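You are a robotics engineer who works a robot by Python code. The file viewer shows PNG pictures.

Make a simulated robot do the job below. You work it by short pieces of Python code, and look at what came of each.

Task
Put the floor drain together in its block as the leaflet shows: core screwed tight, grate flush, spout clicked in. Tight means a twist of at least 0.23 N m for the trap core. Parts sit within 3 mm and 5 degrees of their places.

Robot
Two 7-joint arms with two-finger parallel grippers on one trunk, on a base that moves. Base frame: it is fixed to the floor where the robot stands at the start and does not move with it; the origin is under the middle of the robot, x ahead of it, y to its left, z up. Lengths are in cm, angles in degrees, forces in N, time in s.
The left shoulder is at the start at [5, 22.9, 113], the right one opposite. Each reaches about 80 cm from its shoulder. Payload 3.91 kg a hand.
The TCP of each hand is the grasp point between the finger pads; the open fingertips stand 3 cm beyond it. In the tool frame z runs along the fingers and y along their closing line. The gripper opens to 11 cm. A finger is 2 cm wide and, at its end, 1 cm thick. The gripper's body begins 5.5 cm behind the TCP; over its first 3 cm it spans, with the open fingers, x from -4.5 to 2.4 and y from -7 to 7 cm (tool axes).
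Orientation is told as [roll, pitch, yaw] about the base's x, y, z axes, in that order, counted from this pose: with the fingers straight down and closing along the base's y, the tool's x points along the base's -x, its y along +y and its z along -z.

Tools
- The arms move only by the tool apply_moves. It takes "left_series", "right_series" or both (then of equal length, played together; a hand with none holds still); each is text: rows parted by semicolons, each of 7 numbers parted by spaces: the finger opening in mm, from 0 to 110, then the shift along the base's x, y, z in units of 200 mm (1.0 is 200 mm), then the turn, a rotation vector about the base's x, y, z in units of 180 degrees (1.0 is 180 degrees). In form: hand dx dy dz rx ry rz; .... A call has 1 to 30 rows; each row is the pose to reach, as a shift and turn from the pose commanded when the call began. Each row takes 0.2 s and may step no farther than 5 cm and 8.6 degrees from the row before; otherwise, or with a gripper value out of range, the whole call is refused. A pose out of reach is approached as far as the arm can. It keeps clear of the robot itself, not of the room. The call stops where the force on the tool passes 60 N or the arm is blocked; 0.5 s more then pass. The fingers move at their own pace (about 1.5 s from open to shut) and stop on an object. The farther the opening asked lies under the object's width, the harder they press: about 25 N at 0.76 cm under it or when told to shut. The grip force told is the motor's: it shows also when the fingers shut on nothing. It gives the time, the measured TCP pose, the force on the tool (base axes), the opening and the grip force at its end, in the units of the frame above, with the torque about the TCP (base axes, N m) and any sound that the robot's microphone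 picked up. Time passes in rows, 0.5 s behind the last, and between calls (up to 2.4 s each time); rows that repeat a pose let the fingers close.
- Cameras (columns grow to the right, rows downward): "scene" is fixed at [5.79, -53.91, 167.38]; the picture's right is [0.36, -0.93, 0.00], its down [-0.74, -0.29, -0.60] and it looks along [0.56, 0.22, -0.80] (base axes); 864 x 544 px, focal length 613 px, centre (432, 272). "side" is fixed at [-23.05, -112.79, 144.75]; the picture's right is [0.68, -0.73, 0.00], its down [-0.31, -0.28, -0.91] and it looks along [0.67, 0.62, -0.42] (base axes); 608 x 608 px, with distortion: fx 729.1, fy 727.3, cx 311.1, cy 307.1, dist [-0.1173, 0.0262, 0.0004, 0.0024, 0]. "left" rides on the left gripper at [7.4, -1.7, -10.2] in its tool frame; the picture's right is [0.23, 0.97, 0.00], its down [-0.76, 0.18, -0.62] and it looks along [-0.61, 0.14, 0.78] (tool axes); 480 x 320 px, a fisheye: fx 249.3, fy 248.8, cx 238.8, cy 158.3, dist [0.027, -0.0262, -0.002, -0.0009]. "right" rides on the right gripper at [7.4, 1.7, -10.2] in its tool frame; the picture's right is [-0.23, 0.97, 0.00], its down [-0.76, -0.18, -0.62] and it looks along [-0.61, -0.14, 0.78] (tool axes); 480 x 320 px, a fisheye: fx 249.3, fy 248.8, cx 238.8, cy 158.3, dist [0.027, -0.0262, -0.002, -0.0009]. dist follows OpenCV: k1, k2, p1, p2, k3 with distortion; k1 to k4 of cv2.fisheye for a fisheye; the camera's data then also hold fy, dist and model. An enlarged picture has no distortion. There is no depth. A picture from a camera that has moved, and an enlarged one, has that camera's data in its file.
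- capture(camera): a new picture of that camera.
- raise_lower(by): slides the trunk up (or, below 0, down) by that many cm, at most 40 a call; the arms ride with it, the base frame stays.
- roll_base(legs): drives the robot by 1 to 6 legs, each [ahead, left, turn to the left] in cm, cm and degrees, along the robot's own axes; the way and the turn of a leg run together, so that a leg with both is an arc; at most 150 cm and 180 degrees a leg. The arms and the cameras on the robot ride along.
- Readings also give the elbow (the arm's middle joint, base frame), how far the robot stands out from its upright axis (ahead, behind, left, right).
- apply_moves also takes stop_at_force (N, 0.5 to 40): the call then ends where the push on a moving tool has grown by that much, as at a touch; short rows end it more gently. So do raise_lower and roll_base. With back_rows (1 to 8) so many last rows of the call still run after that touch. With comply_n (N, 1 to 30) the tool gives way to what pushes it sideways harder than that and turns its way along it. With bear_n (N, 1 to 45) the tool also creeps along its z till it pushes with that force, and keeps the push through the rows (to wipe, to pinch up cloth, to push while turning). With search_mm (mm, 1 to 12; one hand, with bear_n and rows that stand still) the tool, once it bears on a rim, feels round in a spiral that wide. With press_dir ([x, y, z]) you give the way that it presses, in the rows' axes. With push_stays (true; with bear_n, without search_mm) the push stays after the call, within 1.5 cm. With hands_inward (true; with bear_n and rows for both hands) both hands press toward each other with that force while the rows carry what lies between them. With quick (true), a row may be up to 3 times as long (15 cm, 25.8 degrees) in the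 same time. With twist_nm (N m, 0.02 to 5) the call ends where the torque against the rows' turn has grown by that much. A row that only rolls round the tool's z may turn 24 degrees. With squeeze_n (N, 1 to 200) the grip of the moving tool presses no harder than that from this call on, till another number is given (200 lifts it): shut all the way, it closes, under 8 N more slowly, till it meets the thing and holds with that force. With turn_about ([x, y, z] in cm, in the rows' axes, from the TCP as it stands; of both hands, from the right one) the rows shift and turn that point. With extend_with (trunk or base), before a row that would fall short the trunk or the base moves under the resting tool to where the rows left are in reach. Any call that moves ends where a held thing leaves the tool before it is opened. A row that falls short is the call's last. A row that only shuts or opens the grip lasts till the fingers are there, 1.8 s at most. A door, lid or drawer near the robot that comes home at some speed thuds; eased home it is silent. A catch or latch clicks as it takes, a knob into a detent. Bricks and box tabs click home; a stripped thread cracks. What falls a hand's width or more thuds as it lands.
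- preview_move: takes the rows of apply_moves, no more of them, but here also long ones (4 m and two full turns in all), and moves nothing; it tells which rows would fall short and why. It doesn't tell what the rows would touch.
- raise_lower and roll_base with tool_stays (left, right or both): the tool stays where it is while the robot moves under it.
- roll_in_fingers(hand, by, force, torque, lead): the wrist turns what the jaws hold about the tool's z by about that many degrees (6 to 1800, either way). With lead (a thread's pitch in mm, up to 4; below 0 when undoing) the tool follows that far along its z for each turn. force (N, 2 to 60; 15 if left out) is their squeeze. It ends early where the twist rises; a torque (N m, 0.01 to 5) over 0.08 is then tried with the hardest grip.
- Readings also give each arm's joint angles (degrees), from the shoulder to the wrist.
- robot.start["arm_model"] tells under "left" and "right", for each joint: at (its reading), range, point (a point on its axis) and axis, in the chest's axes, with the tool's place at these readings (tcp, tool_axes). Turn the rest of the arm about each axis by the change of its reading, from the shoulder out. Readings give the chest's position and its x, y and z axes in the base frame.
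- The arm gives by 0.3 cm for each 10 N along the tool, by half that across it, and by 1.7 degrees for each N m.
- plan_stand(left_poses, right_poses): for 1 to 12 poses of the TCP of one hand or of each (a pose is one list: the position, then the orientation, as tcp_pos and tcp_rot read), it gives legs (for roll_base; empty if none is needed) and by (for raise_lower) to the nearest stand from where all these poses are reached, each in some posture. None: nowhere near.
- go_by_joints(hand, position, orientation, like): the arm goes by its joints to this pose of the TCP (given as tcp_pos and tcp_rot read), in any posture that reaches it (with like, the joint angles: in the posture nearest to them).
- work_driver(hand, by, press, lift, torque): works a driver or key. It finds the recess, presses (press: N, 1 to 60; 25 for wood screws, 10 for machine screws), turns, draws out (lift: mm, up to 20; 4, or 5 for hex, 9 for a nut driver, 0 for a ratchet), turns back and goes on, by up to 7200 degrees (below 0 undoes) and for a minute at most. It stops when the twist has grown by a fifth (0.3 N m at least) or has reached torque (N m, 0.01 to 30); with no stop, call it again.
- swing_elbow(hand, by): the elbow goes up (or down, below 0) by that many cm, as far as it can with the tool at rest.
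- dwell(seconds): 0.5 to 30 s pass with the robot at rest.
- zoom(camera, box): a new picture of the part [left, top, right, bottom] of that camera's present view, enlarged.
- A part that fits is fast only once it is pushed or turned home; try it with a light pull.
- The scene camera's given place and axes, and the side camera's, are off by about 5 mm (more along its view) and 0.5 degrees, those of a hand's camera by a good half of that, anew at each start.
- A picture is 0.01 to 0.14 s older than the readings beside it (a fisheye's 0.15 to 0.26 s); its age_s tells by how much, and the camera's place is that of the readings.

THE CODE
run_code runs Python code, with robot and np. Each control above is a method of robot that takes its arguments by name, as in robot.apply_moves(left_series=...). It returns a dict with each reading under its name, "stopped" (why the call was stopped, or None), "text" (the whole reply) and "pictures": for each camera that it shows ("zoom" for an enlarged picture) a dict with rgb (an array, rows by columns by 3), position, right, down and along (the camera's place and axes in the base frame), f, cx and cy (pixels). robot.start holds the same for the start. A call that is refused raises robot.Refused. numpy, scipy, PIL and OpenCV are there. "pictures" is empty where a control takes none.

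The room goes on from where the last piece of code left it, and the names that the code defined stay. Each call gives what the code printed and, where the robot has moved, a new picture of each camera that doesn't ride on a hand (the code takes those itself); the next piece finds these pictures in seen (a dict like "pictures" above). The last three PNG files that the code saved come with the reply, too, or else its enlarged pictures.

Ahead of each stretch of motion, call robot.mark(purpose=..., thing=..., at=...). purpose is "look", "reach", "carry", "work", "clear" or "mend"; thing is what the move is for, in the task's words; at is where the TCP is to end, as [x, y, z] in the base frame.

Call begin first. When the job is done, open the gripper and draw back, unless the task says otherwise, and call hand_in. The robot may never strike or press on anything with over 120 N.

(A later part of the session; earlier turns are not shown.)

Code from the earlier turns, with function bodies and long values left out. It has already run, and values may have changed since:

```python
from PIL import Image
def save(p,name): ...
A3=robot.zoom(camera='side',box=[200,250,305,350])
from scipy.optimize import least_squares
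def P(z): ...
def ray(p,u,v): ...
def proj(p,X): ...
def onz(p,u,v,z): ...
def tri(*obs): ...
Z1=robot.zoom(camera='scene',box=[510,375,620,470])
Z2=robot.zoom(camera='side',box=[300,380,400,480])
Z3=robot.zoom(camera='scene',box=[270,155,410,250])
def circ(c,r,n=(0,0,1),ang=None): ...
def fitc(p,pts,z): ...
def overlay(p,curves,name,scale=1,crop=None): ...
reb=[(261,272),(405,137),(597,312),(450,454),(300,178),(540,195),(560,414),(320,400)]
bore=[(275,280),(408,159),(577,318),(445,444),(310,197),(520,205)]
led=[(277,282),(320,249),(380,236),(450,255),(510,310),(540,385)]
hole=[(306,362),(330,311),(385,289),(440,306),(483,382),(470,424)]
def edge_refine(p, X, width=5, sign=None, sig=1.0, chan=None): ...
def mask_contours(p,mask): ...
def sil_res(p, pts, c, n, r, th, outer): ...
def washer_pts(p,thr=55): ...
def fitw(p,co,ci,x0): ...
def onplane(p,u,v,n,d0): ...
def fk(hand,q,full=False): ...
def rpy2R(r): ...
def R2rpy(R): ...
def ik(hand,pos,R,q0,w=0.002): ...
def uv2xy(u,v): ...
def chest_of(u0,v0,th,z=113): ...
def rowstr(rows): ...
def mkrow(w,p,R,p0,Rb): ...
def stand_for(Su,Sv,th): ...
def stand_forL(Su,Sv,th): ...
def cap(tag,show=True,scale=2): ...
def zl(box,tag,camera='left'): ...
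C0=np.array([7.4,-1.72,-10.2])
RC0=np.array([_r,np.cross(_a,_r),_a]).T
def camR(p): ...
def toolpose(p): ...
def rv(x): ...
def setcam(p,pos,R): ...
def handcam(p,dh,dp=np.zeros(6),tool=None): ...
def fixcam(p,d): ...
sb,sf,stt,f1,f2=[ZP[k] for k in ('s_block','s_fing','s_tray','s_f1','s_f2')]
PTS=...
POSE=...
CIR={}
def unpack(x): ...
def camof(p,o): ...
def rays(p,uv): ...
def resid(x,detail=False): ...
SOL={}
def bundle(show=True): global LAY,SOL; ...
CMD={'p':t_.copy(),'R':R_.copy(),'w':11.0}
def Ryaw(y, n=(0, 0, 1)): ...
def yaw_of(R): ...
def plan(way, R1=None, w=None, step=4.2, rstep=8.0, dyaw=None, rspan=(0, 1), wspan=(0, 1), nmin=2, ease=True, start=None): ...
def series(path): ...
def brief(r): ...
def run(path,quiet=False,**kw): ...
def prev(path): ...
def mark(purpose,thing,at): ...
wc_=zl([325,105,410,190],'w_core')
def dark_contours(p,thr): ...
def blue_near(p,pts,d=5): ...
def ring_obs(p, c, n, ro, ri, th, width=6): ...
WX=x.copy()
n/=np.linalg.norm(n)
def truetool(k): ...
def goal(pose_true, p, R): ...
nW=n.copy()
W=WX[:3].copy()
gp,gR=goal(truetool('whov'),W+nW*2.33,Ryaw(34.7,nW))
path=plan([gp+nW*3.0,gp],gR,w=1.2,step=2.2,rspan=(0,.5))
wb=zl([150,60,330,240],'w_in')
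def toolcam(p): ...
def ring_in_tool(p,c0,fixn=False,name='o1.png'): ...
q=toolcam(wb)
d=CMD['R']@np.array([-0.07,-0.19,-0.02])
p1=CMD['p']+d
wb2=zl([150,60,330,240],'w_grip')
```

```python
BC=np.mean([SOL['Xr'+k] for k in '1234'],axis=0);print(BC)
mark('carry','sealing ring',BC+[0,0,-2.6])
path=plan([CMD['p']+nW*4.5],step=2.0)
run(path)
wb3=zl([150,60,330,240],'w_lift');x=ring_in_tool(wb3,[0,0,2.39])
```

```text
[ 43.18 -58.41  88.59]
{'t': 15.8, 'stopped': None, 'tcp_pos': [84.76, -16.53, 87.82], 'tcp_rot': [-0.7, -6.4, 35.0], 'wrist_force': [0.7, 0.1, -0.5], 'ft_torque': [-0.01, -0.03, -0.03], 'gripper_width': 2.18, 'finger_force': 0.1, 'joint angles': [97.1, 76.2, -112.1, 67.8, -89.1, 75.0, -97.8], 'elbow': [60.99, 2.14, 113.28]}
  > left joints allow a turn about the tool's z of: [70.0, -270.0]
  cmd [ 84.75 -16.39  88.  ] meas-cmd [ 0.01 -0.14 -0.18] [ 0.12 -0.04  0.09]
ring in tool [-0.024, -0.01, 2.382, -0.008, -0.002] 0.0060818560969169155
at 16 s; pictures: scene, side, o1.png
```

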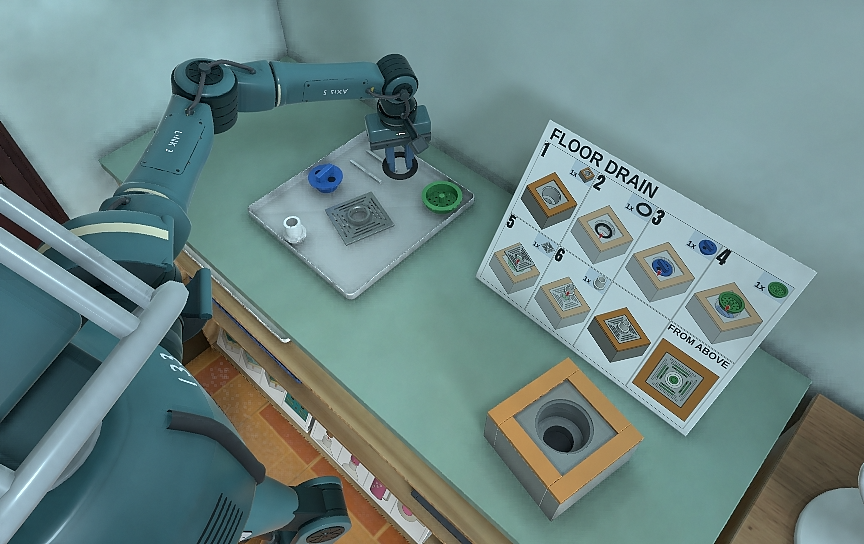

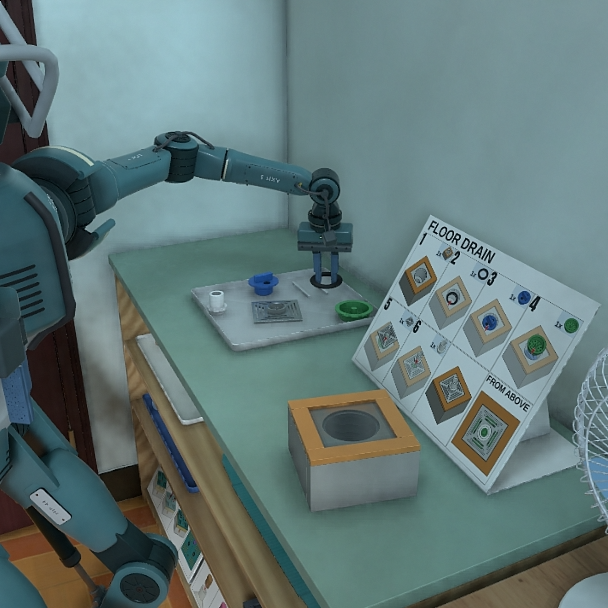

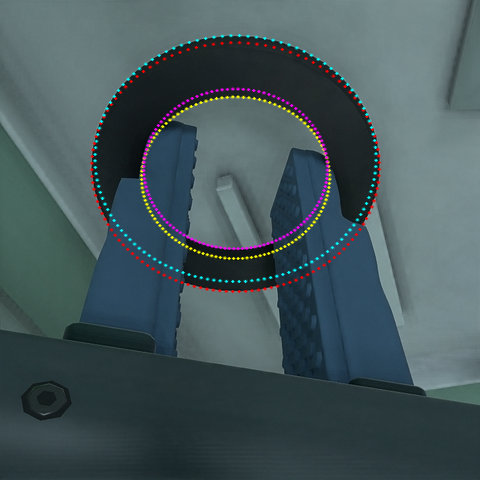

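```python
path=plan([(78,-20,93),(63,-32,96.5),(47.5,-53,97),(BC[0],BC[1],94.5)],Ryaw(-34),rspan=(0.03,0.95))
if prev(path):
    run(path)
    k=cap('b_hov')
    bh=zl([110,0,370,260],'b_hov');bh['pose']='bhov';POSE['bhov']=toolpose(bh)
    bs=zl([290,340,430,480],'b_side','side');bsc=zl([480,340,660,500],'b_scene','scene')
    Image.fromarray(bh['rgb']).resize((960,960),Image.LANCZOS).save('o1.png');save(bs,'o2.png');save(bsc,'o3.png')
```

```text
18 rows: every row is in reach
{'t': 19.8, 'stopped': None, 'tcp_pos': [43.02, -58.54, 94.42], 'tcp_rot': [0.1, -0.2, -34.0], 'wrist_force': [0.9, 0.2, -0.1], 'ft_torque': [0.01, 0.0, -0.01], 'gripper_width': 2.22, 'finger_force': 0.0, 'joint angles': [97.1, 11.4, -100.9, 68.9, -80.2, 83.7, -102.2], 'elbow': [51.95, -30.06, 116.37]}
  > left joints allow a turn about the tool's z of: [70.0, -280.0]
  cmd [ 43.18 -58.41  94.5 ] meas-cmd [-0.16 -0.13 -0.08] [-0.03 -0.22  0.  ]
at 20 s; pictures: scene, side, o1.png, o2.png, o3.png
```

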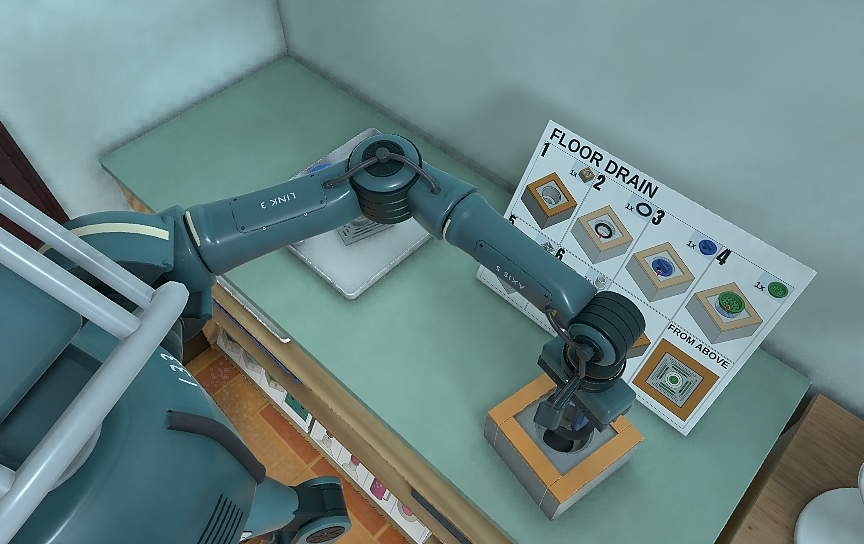

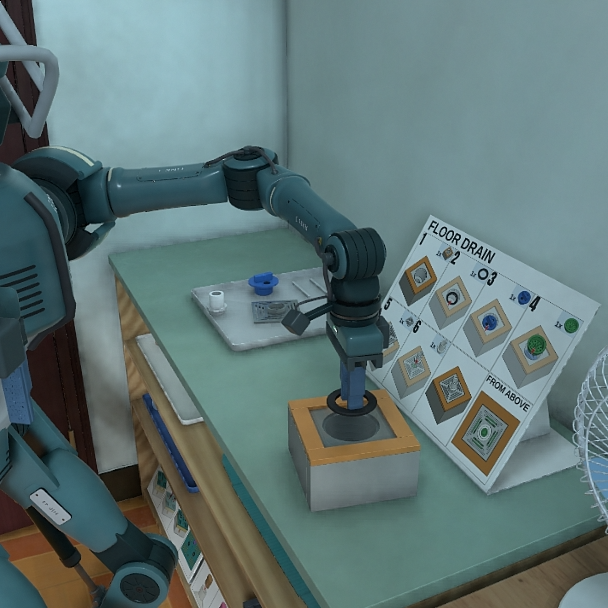

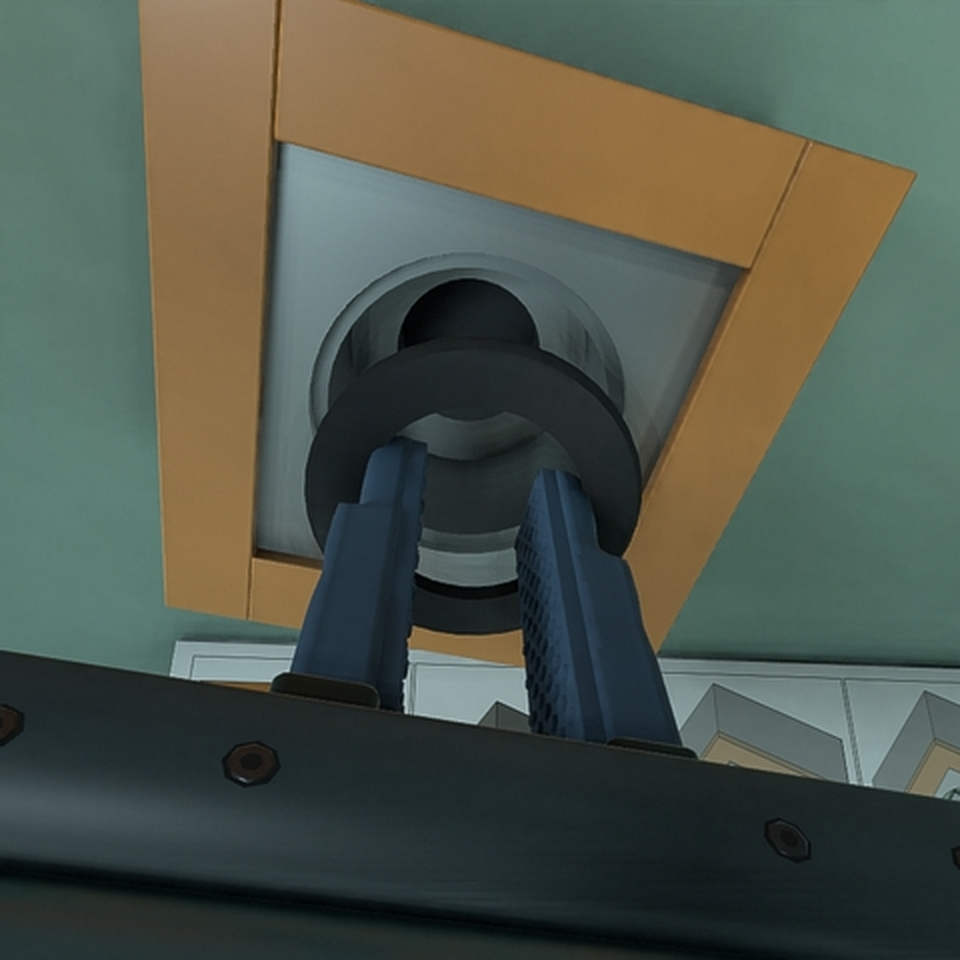

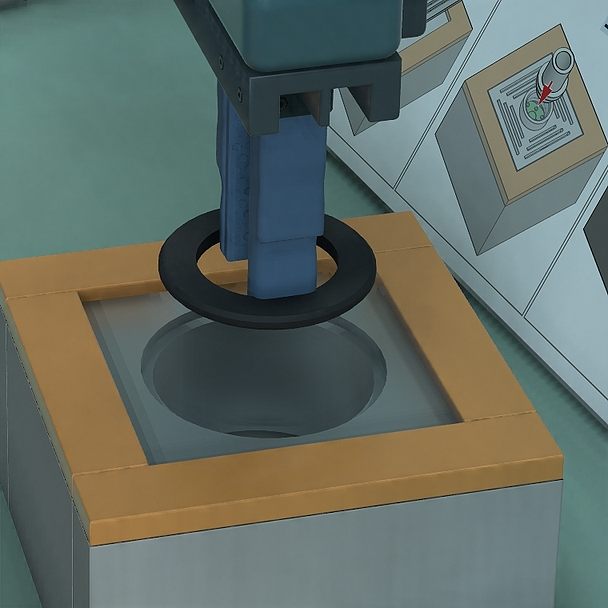

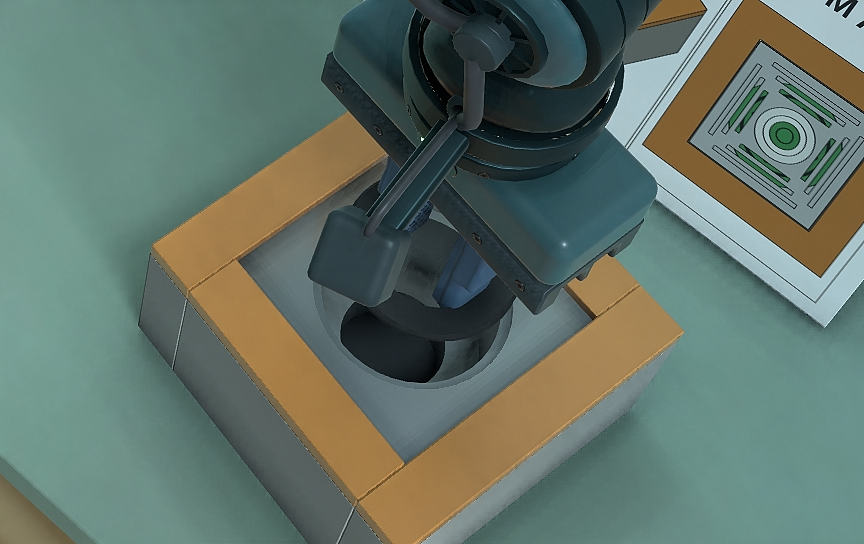

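```python
bh2=zl([180,60,300,180],'b_hov2');bh2['pose']='bhov'
PTS['r2'].append((bh,374.5,134));PTS['r3'].append((bh,138,70));PTS['r4'].append((bh,126,279))
bundle(False)
BC=np.mean([SOL['Xr'+k] for k in '1234'],axis=0);print(BC,SOL['hand'])
q=camof(Z1,SOL)
print(fitc(q,reb,BC[2]-0.55),fitc(q,bore,BC[2]-0.85),fitc(q,hole,BC[2]-5.45),fitc(q,led,BC[2]-5.45))
CIR0={'reb':[*BC[:2],BC[2]-.55,3.95],'bore':[*BC[:2],BC[2]-.85,3.55],'hole':[*BC[:2],BC[2]-5.45,2.15]}
for nm,p in (('o1.png',bh2),('o2.png',sb),('o3.png',Z1)): overlay(camof(p,SOL),[circ(c[:3],c[3],ang=np.arange(0,360,10)) for c in CIR0.values()]+[circ(CIR0['reb'][:3],3.95,ang=[0,1,2,3,4,5,90,91,92])],nm,scale=2 if p is not Z1 else 1)
```

```text
[ 43.19 -58.5   88.47] [ 0.01 -0.11  0.06 -0.41 -0.17 -0.35]
(array([ 43.25, -58.47,  87.92]), np.float64(7.94), 0.038) (array([ 43.19, -58.45,  87.62]), np.float64(7.15), 0.018) (array([ 43.21, -58.47,  83.02]), np.float64(4.35), 0.019) (array([ 43.2 , -58.45,  83.02]), np.float64(7.17), 0.029)
at 20 s; pictures: o1.png, o2.png, o3.png
```

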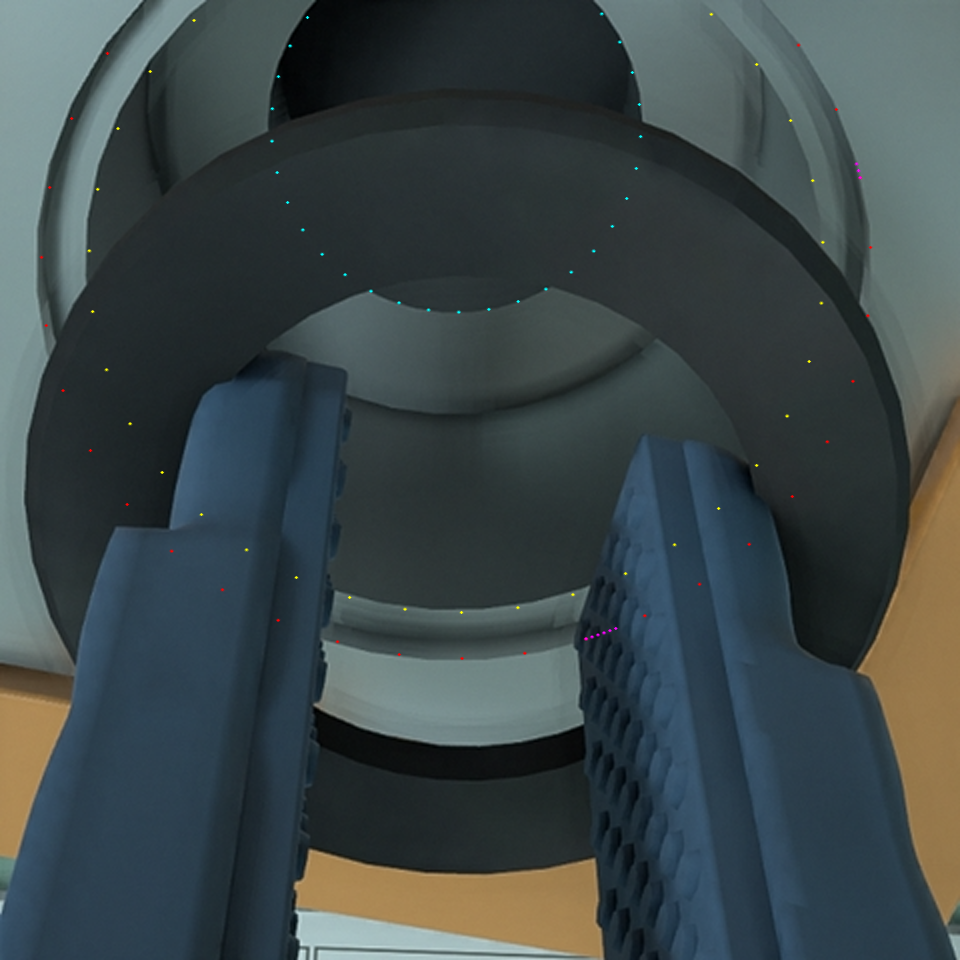

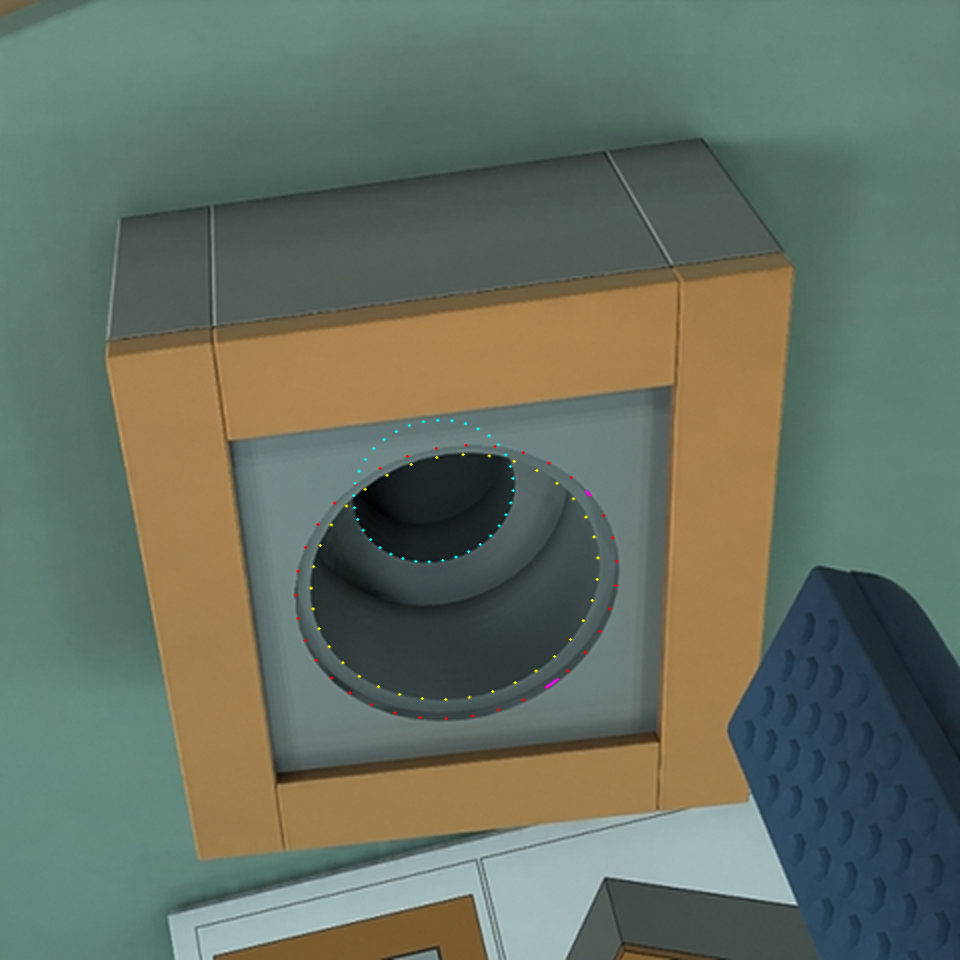

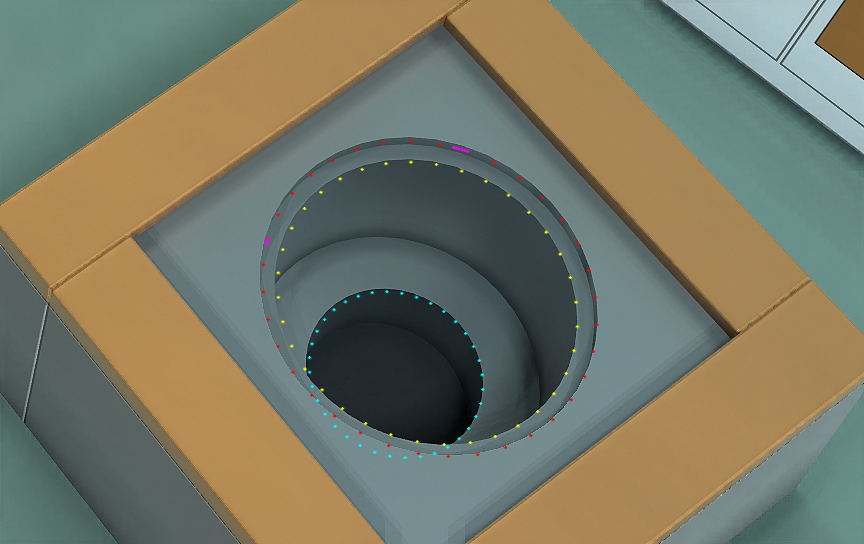

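```python
def arcs(p,c,rngs,width,q=None,step=3):
    q=camof(p,SOL) if q is None else q;out=[]
    for a,b in rngs:
        X=circ(c[:3],c[3],ang=np.arange(a,b+.1,step));pts,n,st=edge_refine(q,X,width,sig=0.8)
        H,Wd=P(p)['rgb'].shape[:2];ok=(pts[:,0]>3)&(pts[:,0]<Wd-4)&(pts[:,1]>3)&(pts[:,1]<H-4)
        out+=list(pts[ok])
    return np.array(out)
VIS={'reb':[(bh2,[(66,108),(184,228),(-46,-12)],6),(bh,[(75,215)],2.5),(sb,[(0,357)],2.5),(Z1,[(0,357)],5),(Z2,[(0,357)],5)],
     'bore':[(bh2,[(82,108),(184,218),(-48,-8)],6),(sb,[(-130,80)],2.5),(Z1,[(-110,110)],4.5),(Z2,[(-20,110)],5)],
     'hole':[(bh2,[(186,204),(82,110),(-50,4)],6),(sb,[(-120,60)],2.5),(Z1,[(-80,110)],5)]}
for it in range(2):
    for k in VIS:
        c=SOL.get('C'+k,CIR0[k]);CIR[k]=[(p,arcs(p,c,rg,wd if it==0 else wd*0.6)) for p,rg,wd in VIS[k]]
    bundle(False)
det=resid(np.concatenate([SOL[k] for k,n in LAY]),True)
for k in VIS: print(k,np.round(SOL['C'+k],3).tolist(),det['C'+k])
print(SOL['hand'],SOL['Pbhov'],[SOL['Xr'+k] for k in '1234'])
t,Rt=truetool('bhov');print(t,R2rpy(Rt))
for k in VIS: print(k,Rt.T@(SOL['C'+k][:3]-t))
overlay(camof(bh2,SOL),[circ(SOL['C'+k][:3],SOL['C'+k][3],ang=np.arange(0,360,5)) for k in VIS],'o2.png',scale=2)
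x=ring_in_tool(bh2,[0,0,2.39],True)
```

```text
reb [43.166, -58.472, 87.973, 3.98] [0.026, 0.021, 0.012, 0.008, 0.017]
bore [43.174, -58.466, 87.568, 3.581] [0.017, 0.009, 0.006, 0.007]
hole [43.17, -58.46, 82.983, 2.189] [0.007, 0.011, 0.004]
[ 0.01 -0.1   0.02 -0.39 -0.1  -0.34] [ 0.04  0.23  0.15  0.02  0.02 -0.01] [array([ 50.16, -57.17,  88.46]), array([ 41.77, -51.5 ,  88.45]), array([ 36.17, -59.79,  88.39]), array([ 44.57, -65.49,  88.42])]
[ 43.15 -58.35  94.6 ] [  0.1   -0.13 -33.92]
reb [-0.07 -0.1   6.63]
bore [-0.07 -0.09  7.04]
hole [-0.06 -0.1  11.62]
ring in tool [-0.005, 0.007, 2.36, -0.0, -0.0] 0.010013285797016547
at 20 s; pictures: o2.png, o1.png
```

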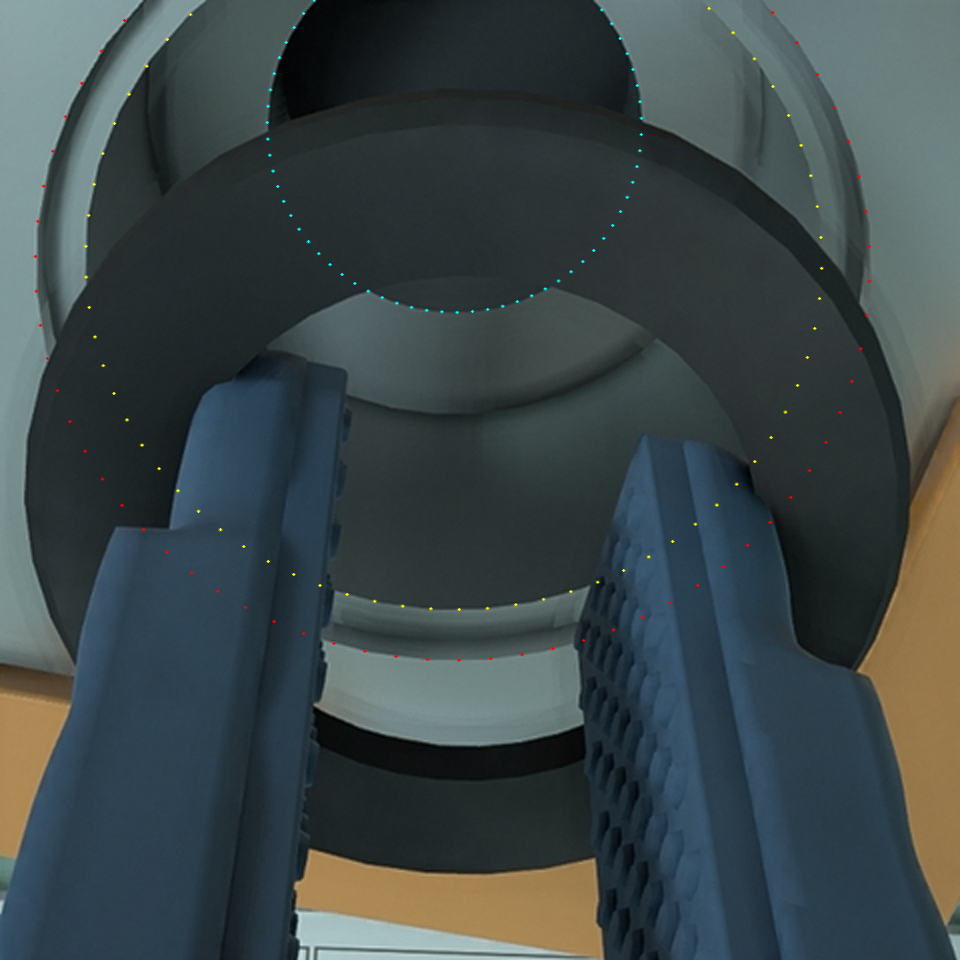

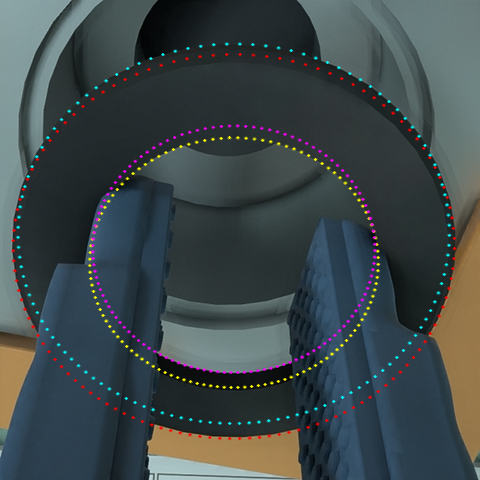

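```python
BX=np.array([43.17,-58.467]);ZREC=87.97;ZBORE=87.57;ZLED=82.98;ZTOP=88.45
gp,gR=goal(truetool('bhov'),np.r_[BX,ZREC+0.35+2.8],Ryaw(-34))
mark('carry','sealing ring',np.r_[BX,ZLED+2.85])
run(plan([gp],gR,step=1.6))
b3=zl([150,20,330,200],'b_mouth');b3['pose']='bm'
t,Rt=toolpose(b3);q=handcam(b3,SOL['hand'])
print(t)
overlay(q,[circ(SOL['C'+k][:3],SOL['C'+k][3],ang=np.arange(0,360,5)) for k in VIS]+[np.array([SOL['Xr'+k] for k in '1234'])],'o1.png',scale=2)
bs=zl([300,375,400,475],'b_side','side')
overlay(camof(bs,SOL),[circ(SOL['C'+k][:3],SOL['C'+k][3],ang=np.arange(0,360,5)) for k in ['reb']]+[circ(t+Rt@[0,0,2.38],3.418,ang=np.arange(0,360,5))],'o2.png')
```

```text
{'t': 21.0, 'stopped': None, 'tcp_pos': [43.11, -58.54, 90.92], 'tcp_rot': [0.0, -0.2, -34.0], 'wrist_force': [-1.0, -0.2, -0.3], 'ft_torque': [0.01, 0.02, 0.04], 'gripper_width': 2.22, 'finger_force': 0.1, 'joint angles': [93.8, 11.2, -102.4, 68.6, -82.4, 80.5, -102.2], 'elbow': [52.21, -30.11, 114.7]}
  > left joints allow a turn about the tool's z of: [70.0, -280.0]
  cmd [ 43.21 -58.53  91.02] meas-cmd [-0.1  -0.01 -0.1 ] [-0.1  -0.33  0.08]
[ 43.11 -58.64  90.94]
at 21 s; pictures: scene, side, o1.png, o2.png
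```

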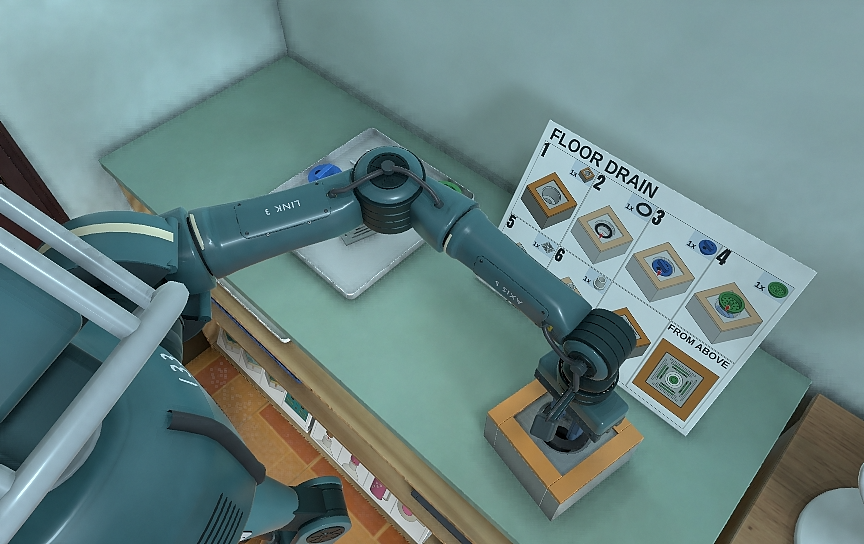

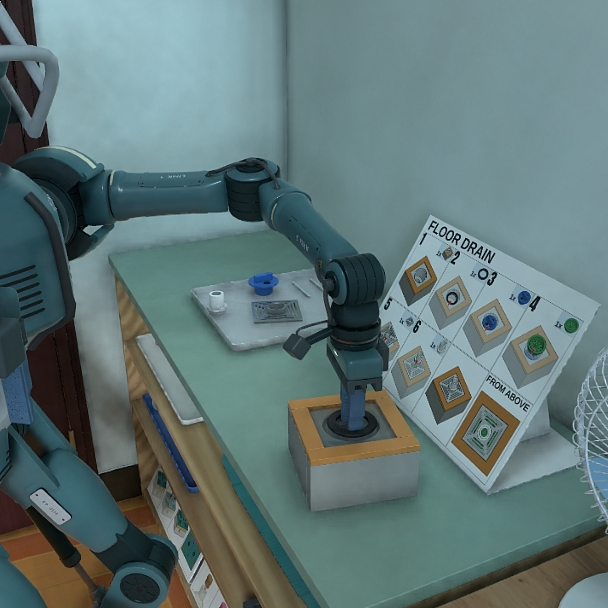

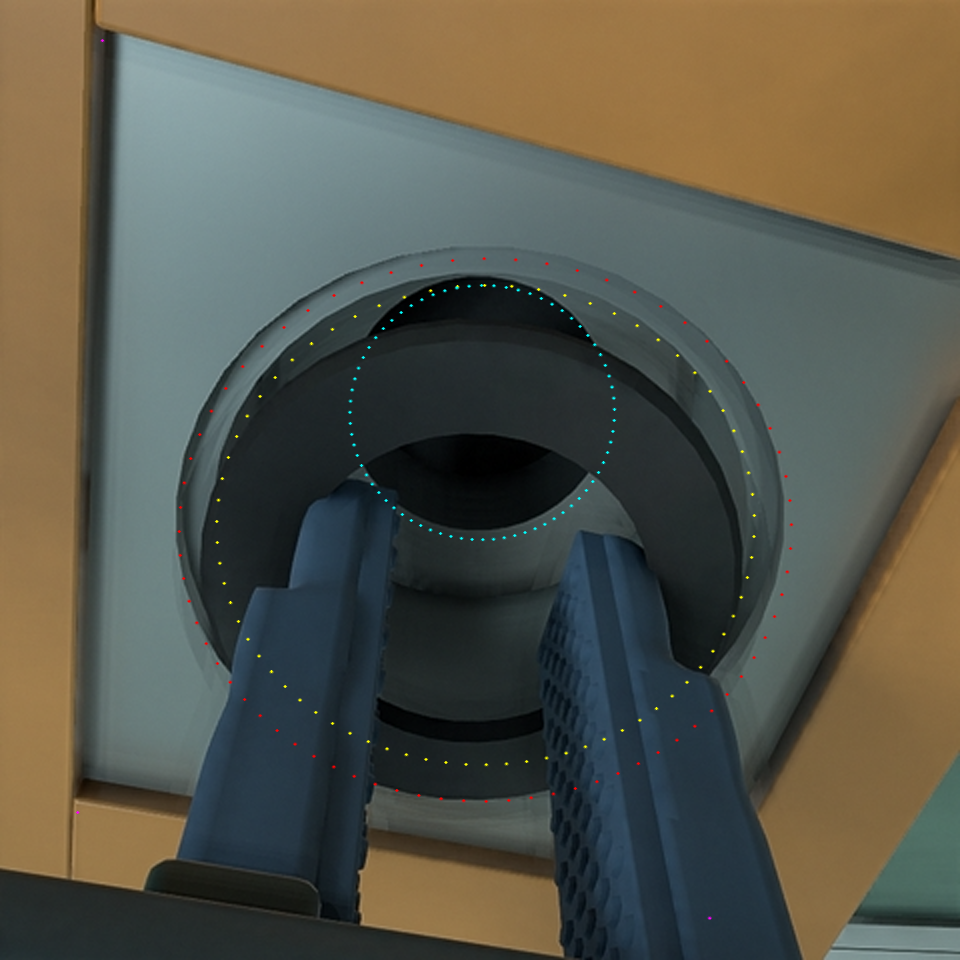

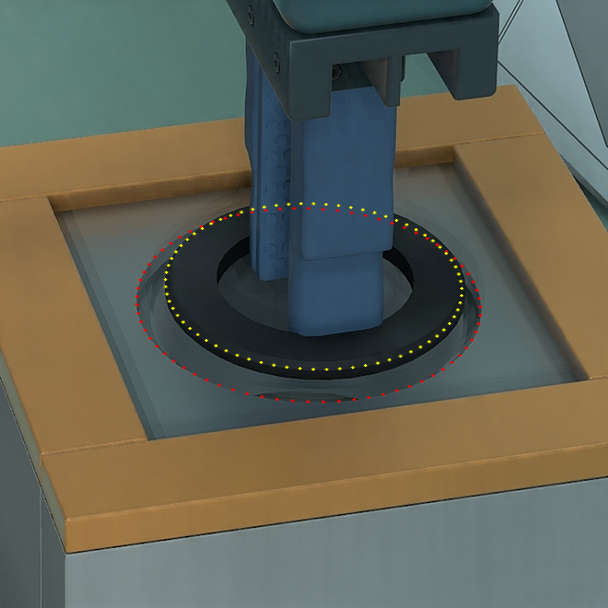

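```python
def locate(p,feats,widths=(10,4,2.5),name='o1.png',tool=None,zs=None):
    # true tool position from known circles seen in a hand picture (orientation from the readings)
    t0,Rt=toolpose(p) if tool is None else tool;d=np.zeros(3)
    for wd in widths:
        q=handcam(p,SOL['hand'],tool=(t0+d,Rt));ob=[(c,rays(q,arcs(p,c,rg,wd,q))) for c,rg in feats];o0=q['position']-d
        def f(d):
            o=o0+d;res=[]
            for c,dd in ob:
                X=o+dd*((c[2]-o[2])/dd[:,2])[:,None];res+=list(np.linalg.norm(X[:,:2]-c[:2],axis=1)-c[3])
            return np.r_[res,d*0.1]
        s=least_squares(f,d,loss='cauchy',f_scale=0.02);d=s.x
    q=handcam(p,SOL['hand'],tool=(t0+d,Rt))
    overlay(q,[circ(c[:3],c[3],ang=np.arange(0,360,5)) for c,rg in feats],name,scale=2)
    print('tool',np.round(t0+d,3).tolist(),'shift',d,'rpy',R2rpy(Rt),'res',round(float(np.median(np.abs(s.fun))),3));return t0+d,Rt
REB=np.r_[BX,ZREC,3.98];BORE=np.r_[BX,ZBORE,3.581];HOLE=np.r_[BX,ZLED,2.189]
tp=locate(b3,[(REB,[(30,255)]),(HOLE,[(-70,10)])])
print('ring centre',tp[0]+tp[1]@[-.01,0,2.8]-np.r_[BX,ZBORE])
```

```text
tool [43.21, -58.604, 91.136] shift [0.1  0.04 0.19] rpy [ -0.02  -0.21 -33.94] res 0.005
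ring centre [ 0.06 -0.15  0.77]
at 21 s; pictures: o1.png
```

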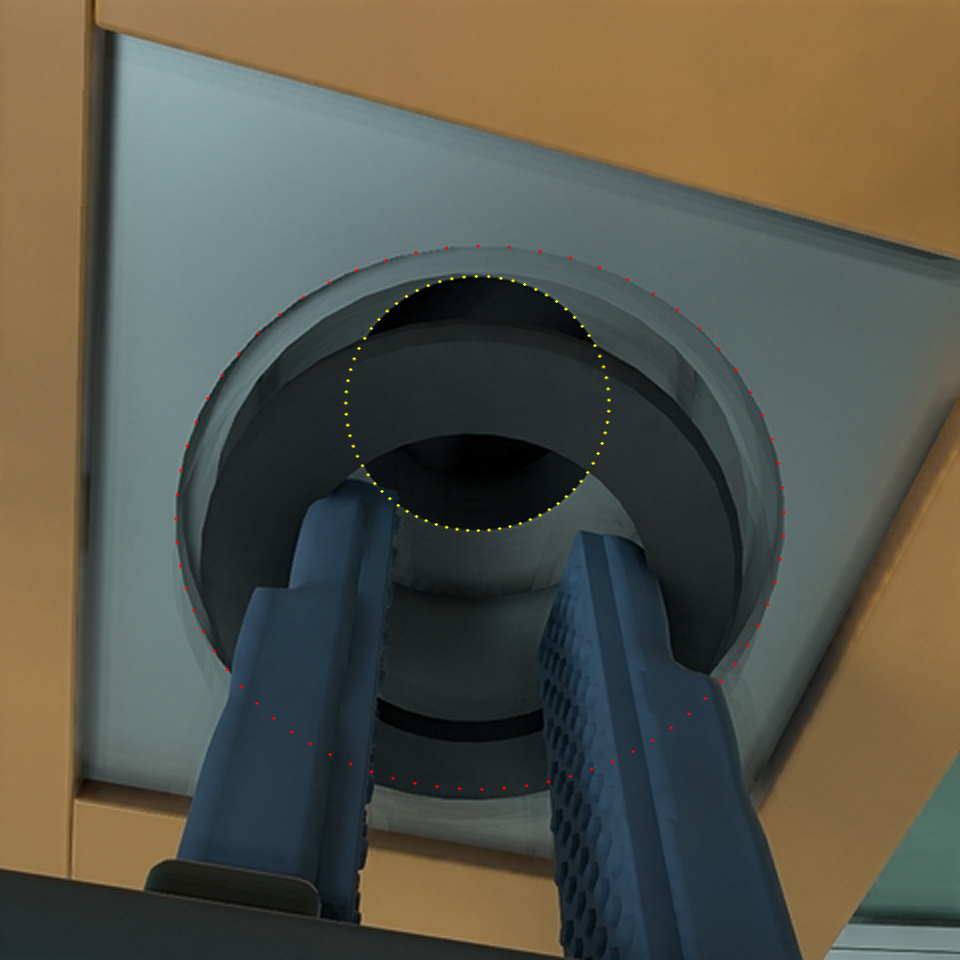

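```python
p0=CMD['p'].copy();dxy=np.array([-0.05,0.12,0])
zs=[-0.15,-0.4,-0.65,-0.9,-1.2,-1.7,-2.2,-2.7,-3.2,-3.7,-4.2,-4.6,-4.85,-5.0,-5.12,-5.22,-5.3]
path=[(CMD['w'],p0+dxy+[0,0,z],CMD['R']) for z in zs]
r=run(path,stop_at_force=3.5)
b4=zl([130,40,350,260],'b_down')
Image.fromarray(b4['rgb']).resize((960,960),Image.LANCZOS).save('o1.png')
```

```text
{'t': 24.8, 'stopped': "stopped in row 16 (left hand): the force on the tool changed by as much as was asked; the commanded pose now lies on the row's line, as far along as the tool got", 'tcp_pos': [43.1, -58.44, 86.07], 'tcp_rot': [0.1, -0.2, -34.0], 'wrist_force': [0.9, 0.5, -0.2], 'ft_torque': [0.04, 0.03, -0.01], 'gripper_width': 2.22, 'finger_force': 0.0, 'joint angles': [89.1, 10.3, -104.4, 67.0, -85.3, 76.2, -102.3], 'elbow': [51.77, -30.55, 111.95]}
  > left joints allow a turn about the tool's z of: [70.0, -290.0]
  > stopped in row 16 (left hand): the force on the tool changed by as much as was asked; the commanded pose now lies on the row's line, as far along as the tool got
  cmd [ 43.1  -58.44  86.07] meas-cmd [0. 0. 0.] [0. 0. 0.]
at 25 s; pictures: scene, side, o1.png
```

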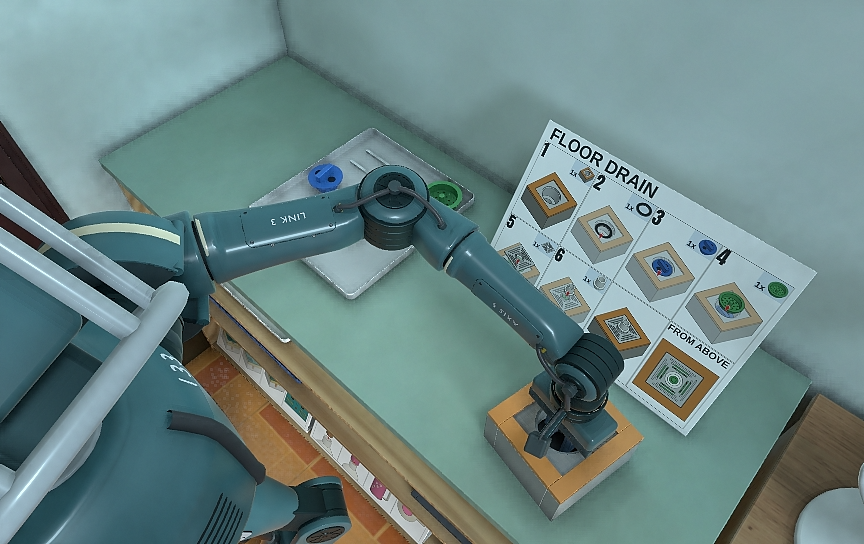

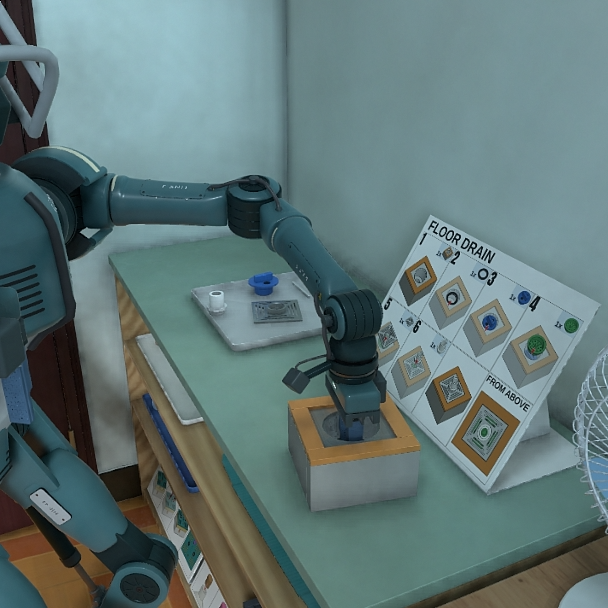

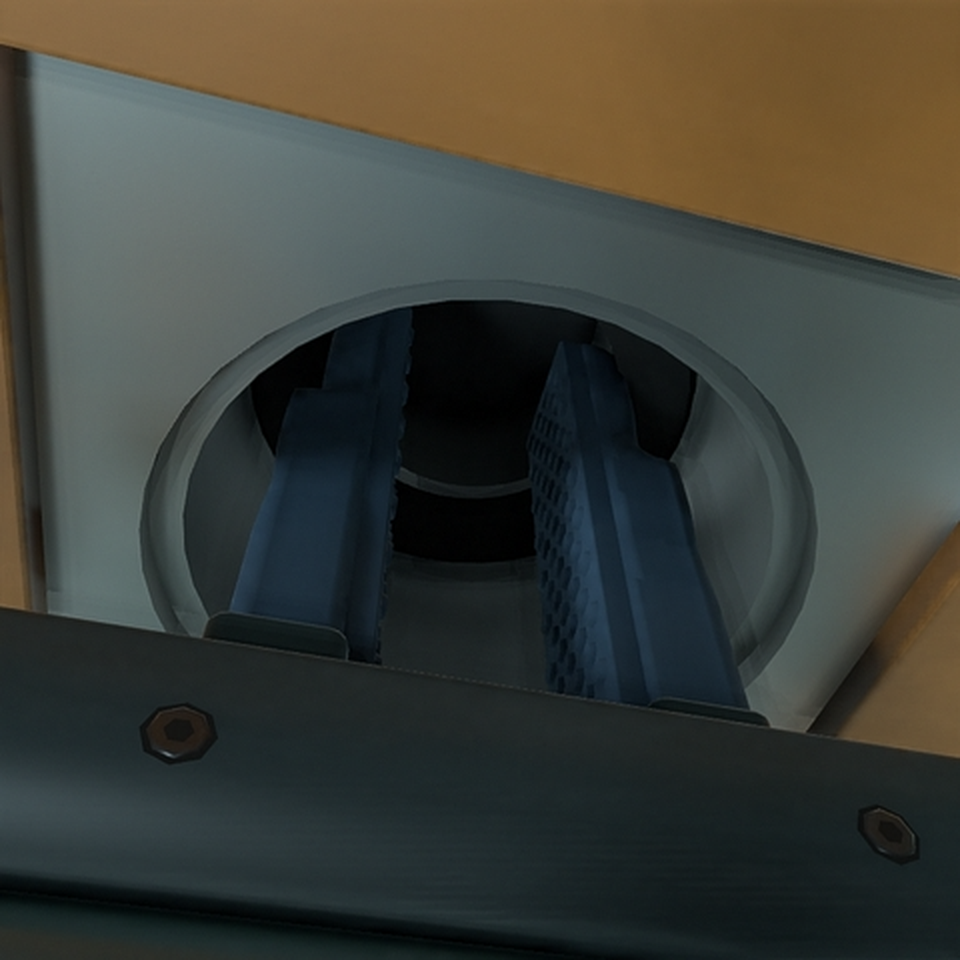

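```python
qz,qa,qw=camof(Z3,SOL),camof(A3,SOL),camof(wc_,SOL)
print('dot',SOL['Xdot'])
zf=SOL['Xdot'][2]
print(fitc(qz,[(248,128),(348,53),(448,120),(348,194)],zf),fitc(qw,[(384,215),(130,368),(58,290),(345,160),(220,151),(270,347)],zf),fitc(qa,[(279,195),(455,190),(367,228)],zf))
H=[]
for a,b,c in [((372,47),(406,140),(143,365)),((396,59),(421,150),(132,330)),((289,118),(311,163),(356,298)),((312,132),(324,174),(352,266))]:
    X,e=tri((qz,*a),(qa,*b),(qw,*c));H.append(X);print(X,e)
H=np.array(H);print(H.mean(0),np.degrees(np.arctan2(*(H[:2].mean(0)-H[2:].mean(0))[1::-1])),np.linalg.norm(H[0]-H[2]),np.linalg.norm(H[0]-H[1]))
cc=H.mean(0)
overlay(qa,[circ([*cc[:2],zf],3.4),circ([*cc[:2],zf-.4],3.4),circ([*cc[:2],80.35],2.1)],'o1.png')
overlay(qw,[circ([*cc[:2],zf],3.4),circ([*cc[:2],zf-.4],3.4),circ([*cc[:2],80.35],2.1)],'o2.png',scale=2)
```

```text
dot [78.82 -4.43 83.14]
(array([79.16, -2.91, 83.14]), np.float64(6.85), 0.019) (array([79.19, -2.94, 83.14]), np.float64(6.77), 0.026) (array([79.12, -2.95, 83.14]), np.float64(6.78), 0.0)
[81.38 -2.89 84.67] [0.04, 0.06, 0.03]
[81.15 -3.95 84.6 ] [0.04, 0.06, 0.07]
[77.24 -1.91 84.68] [0.04, 0.03, 0.04]
[77.02 -2.86 84.58] [0.03, 0.03, 0.01]
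[79.19 -2.9  84.63] -13.987269527728891 4.255045887081264 1.0861380863097845
at 25 s; pictures: o1.png, o2.png
```

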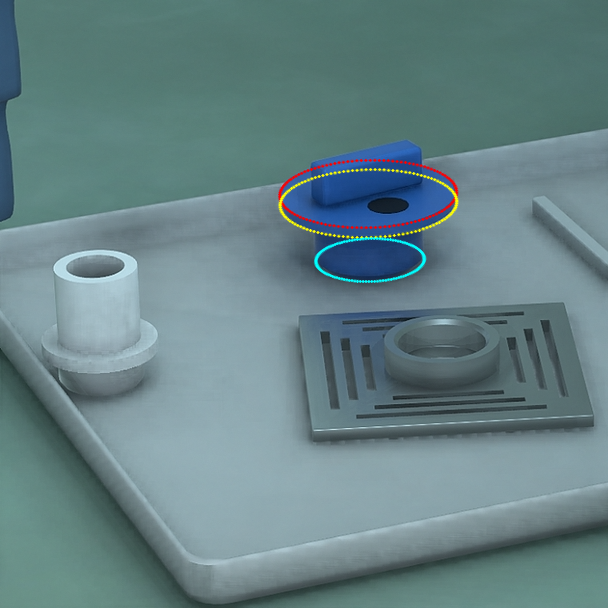

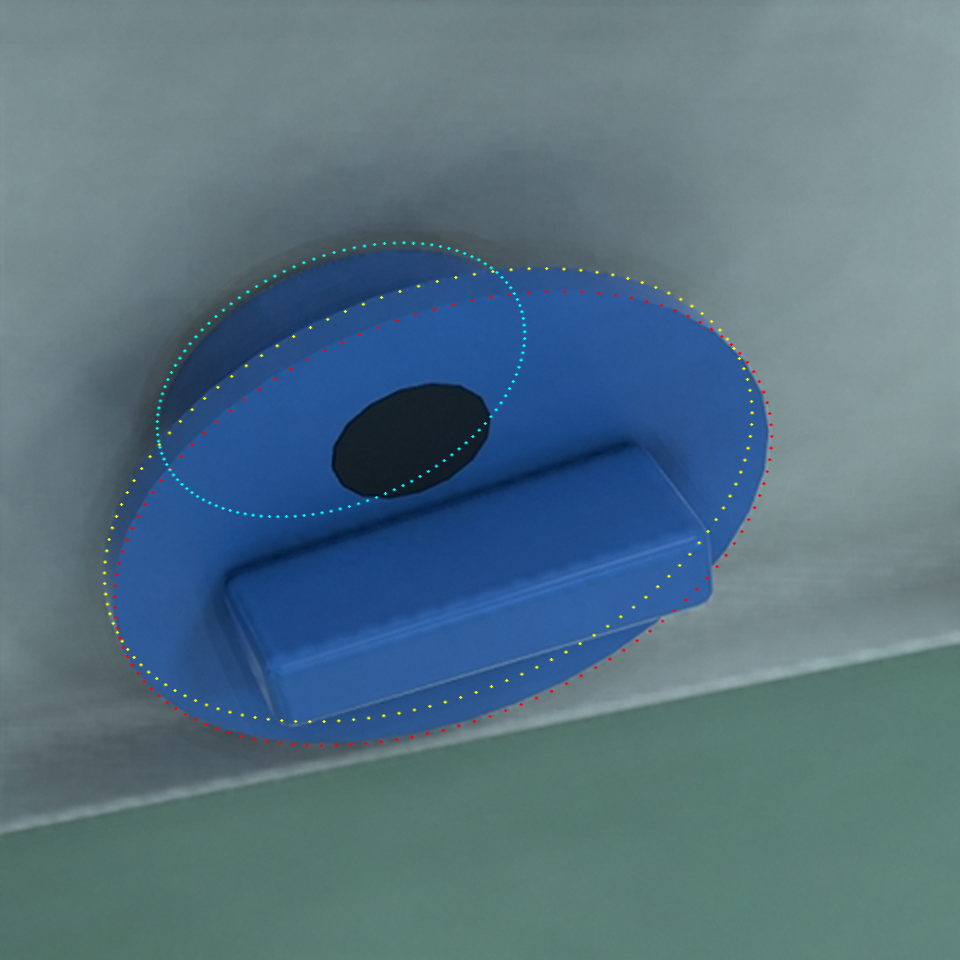

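```python
CORE=np.array([79.17,-2.92]);ZFL=83.12
p0=CMD['p'].copy()
mark('clear','sealing ring',[p0[0],p0[1],94])
st=dict(p=p0,R=CMD['R'],w=1.3)
path=[(1.3,p0,CMD['R'])]+plan([p0+[0,0,8.2]],Ryaw(-10),step=2.6,rspan=(0.1,1),start=st)
run(path)
b5=zl([160,40,320,200],'b_after')
tp=locate(b5,[(REB,[(0,357)]),(BORE,[(-100,-60),(40,80)])])
Image.fromarray(np.clip((b5['rgb']/255.)**0.6*255,0,255).astype(np.uint8)).resize((960,960),Image.LANCZOS).save('o2.png')
```

```text
{'t': 26.8, 'stopped': None, 'tcp_pos': [43.27, -58.43, 94.22], 'tcp_rot': [-0.3, 0.3, -9.7], 'wrist_force': [-0.3, 1.9, 0.1], 'ft_torque': [-0.02, 0.0, 0.02], 'gripper_width': 1.32, 'finger_force': 0.2, 'joint angles': [96.8, 12.0, -100.8, 69.5, -80.3, 83.3, -78.2], 'elbow': [52.46, -29.87, 116.23]}
  > left joints allow a turn about the tool's z of: [90.0, -260.0]
  cmd [ 43.1  -58.44  94.27] meas-cmd [ 0.17  0.01 -0.05] [-0.24  0.35  0.3 ]
tool [43.182, -58.402, 94.084] shift [-0.13  0.04 -0.2 ] rpy [-0.34  0.26 -9.73] res 0.005
at 27 s; pictures: scene, side, o1.png, o2.png
```

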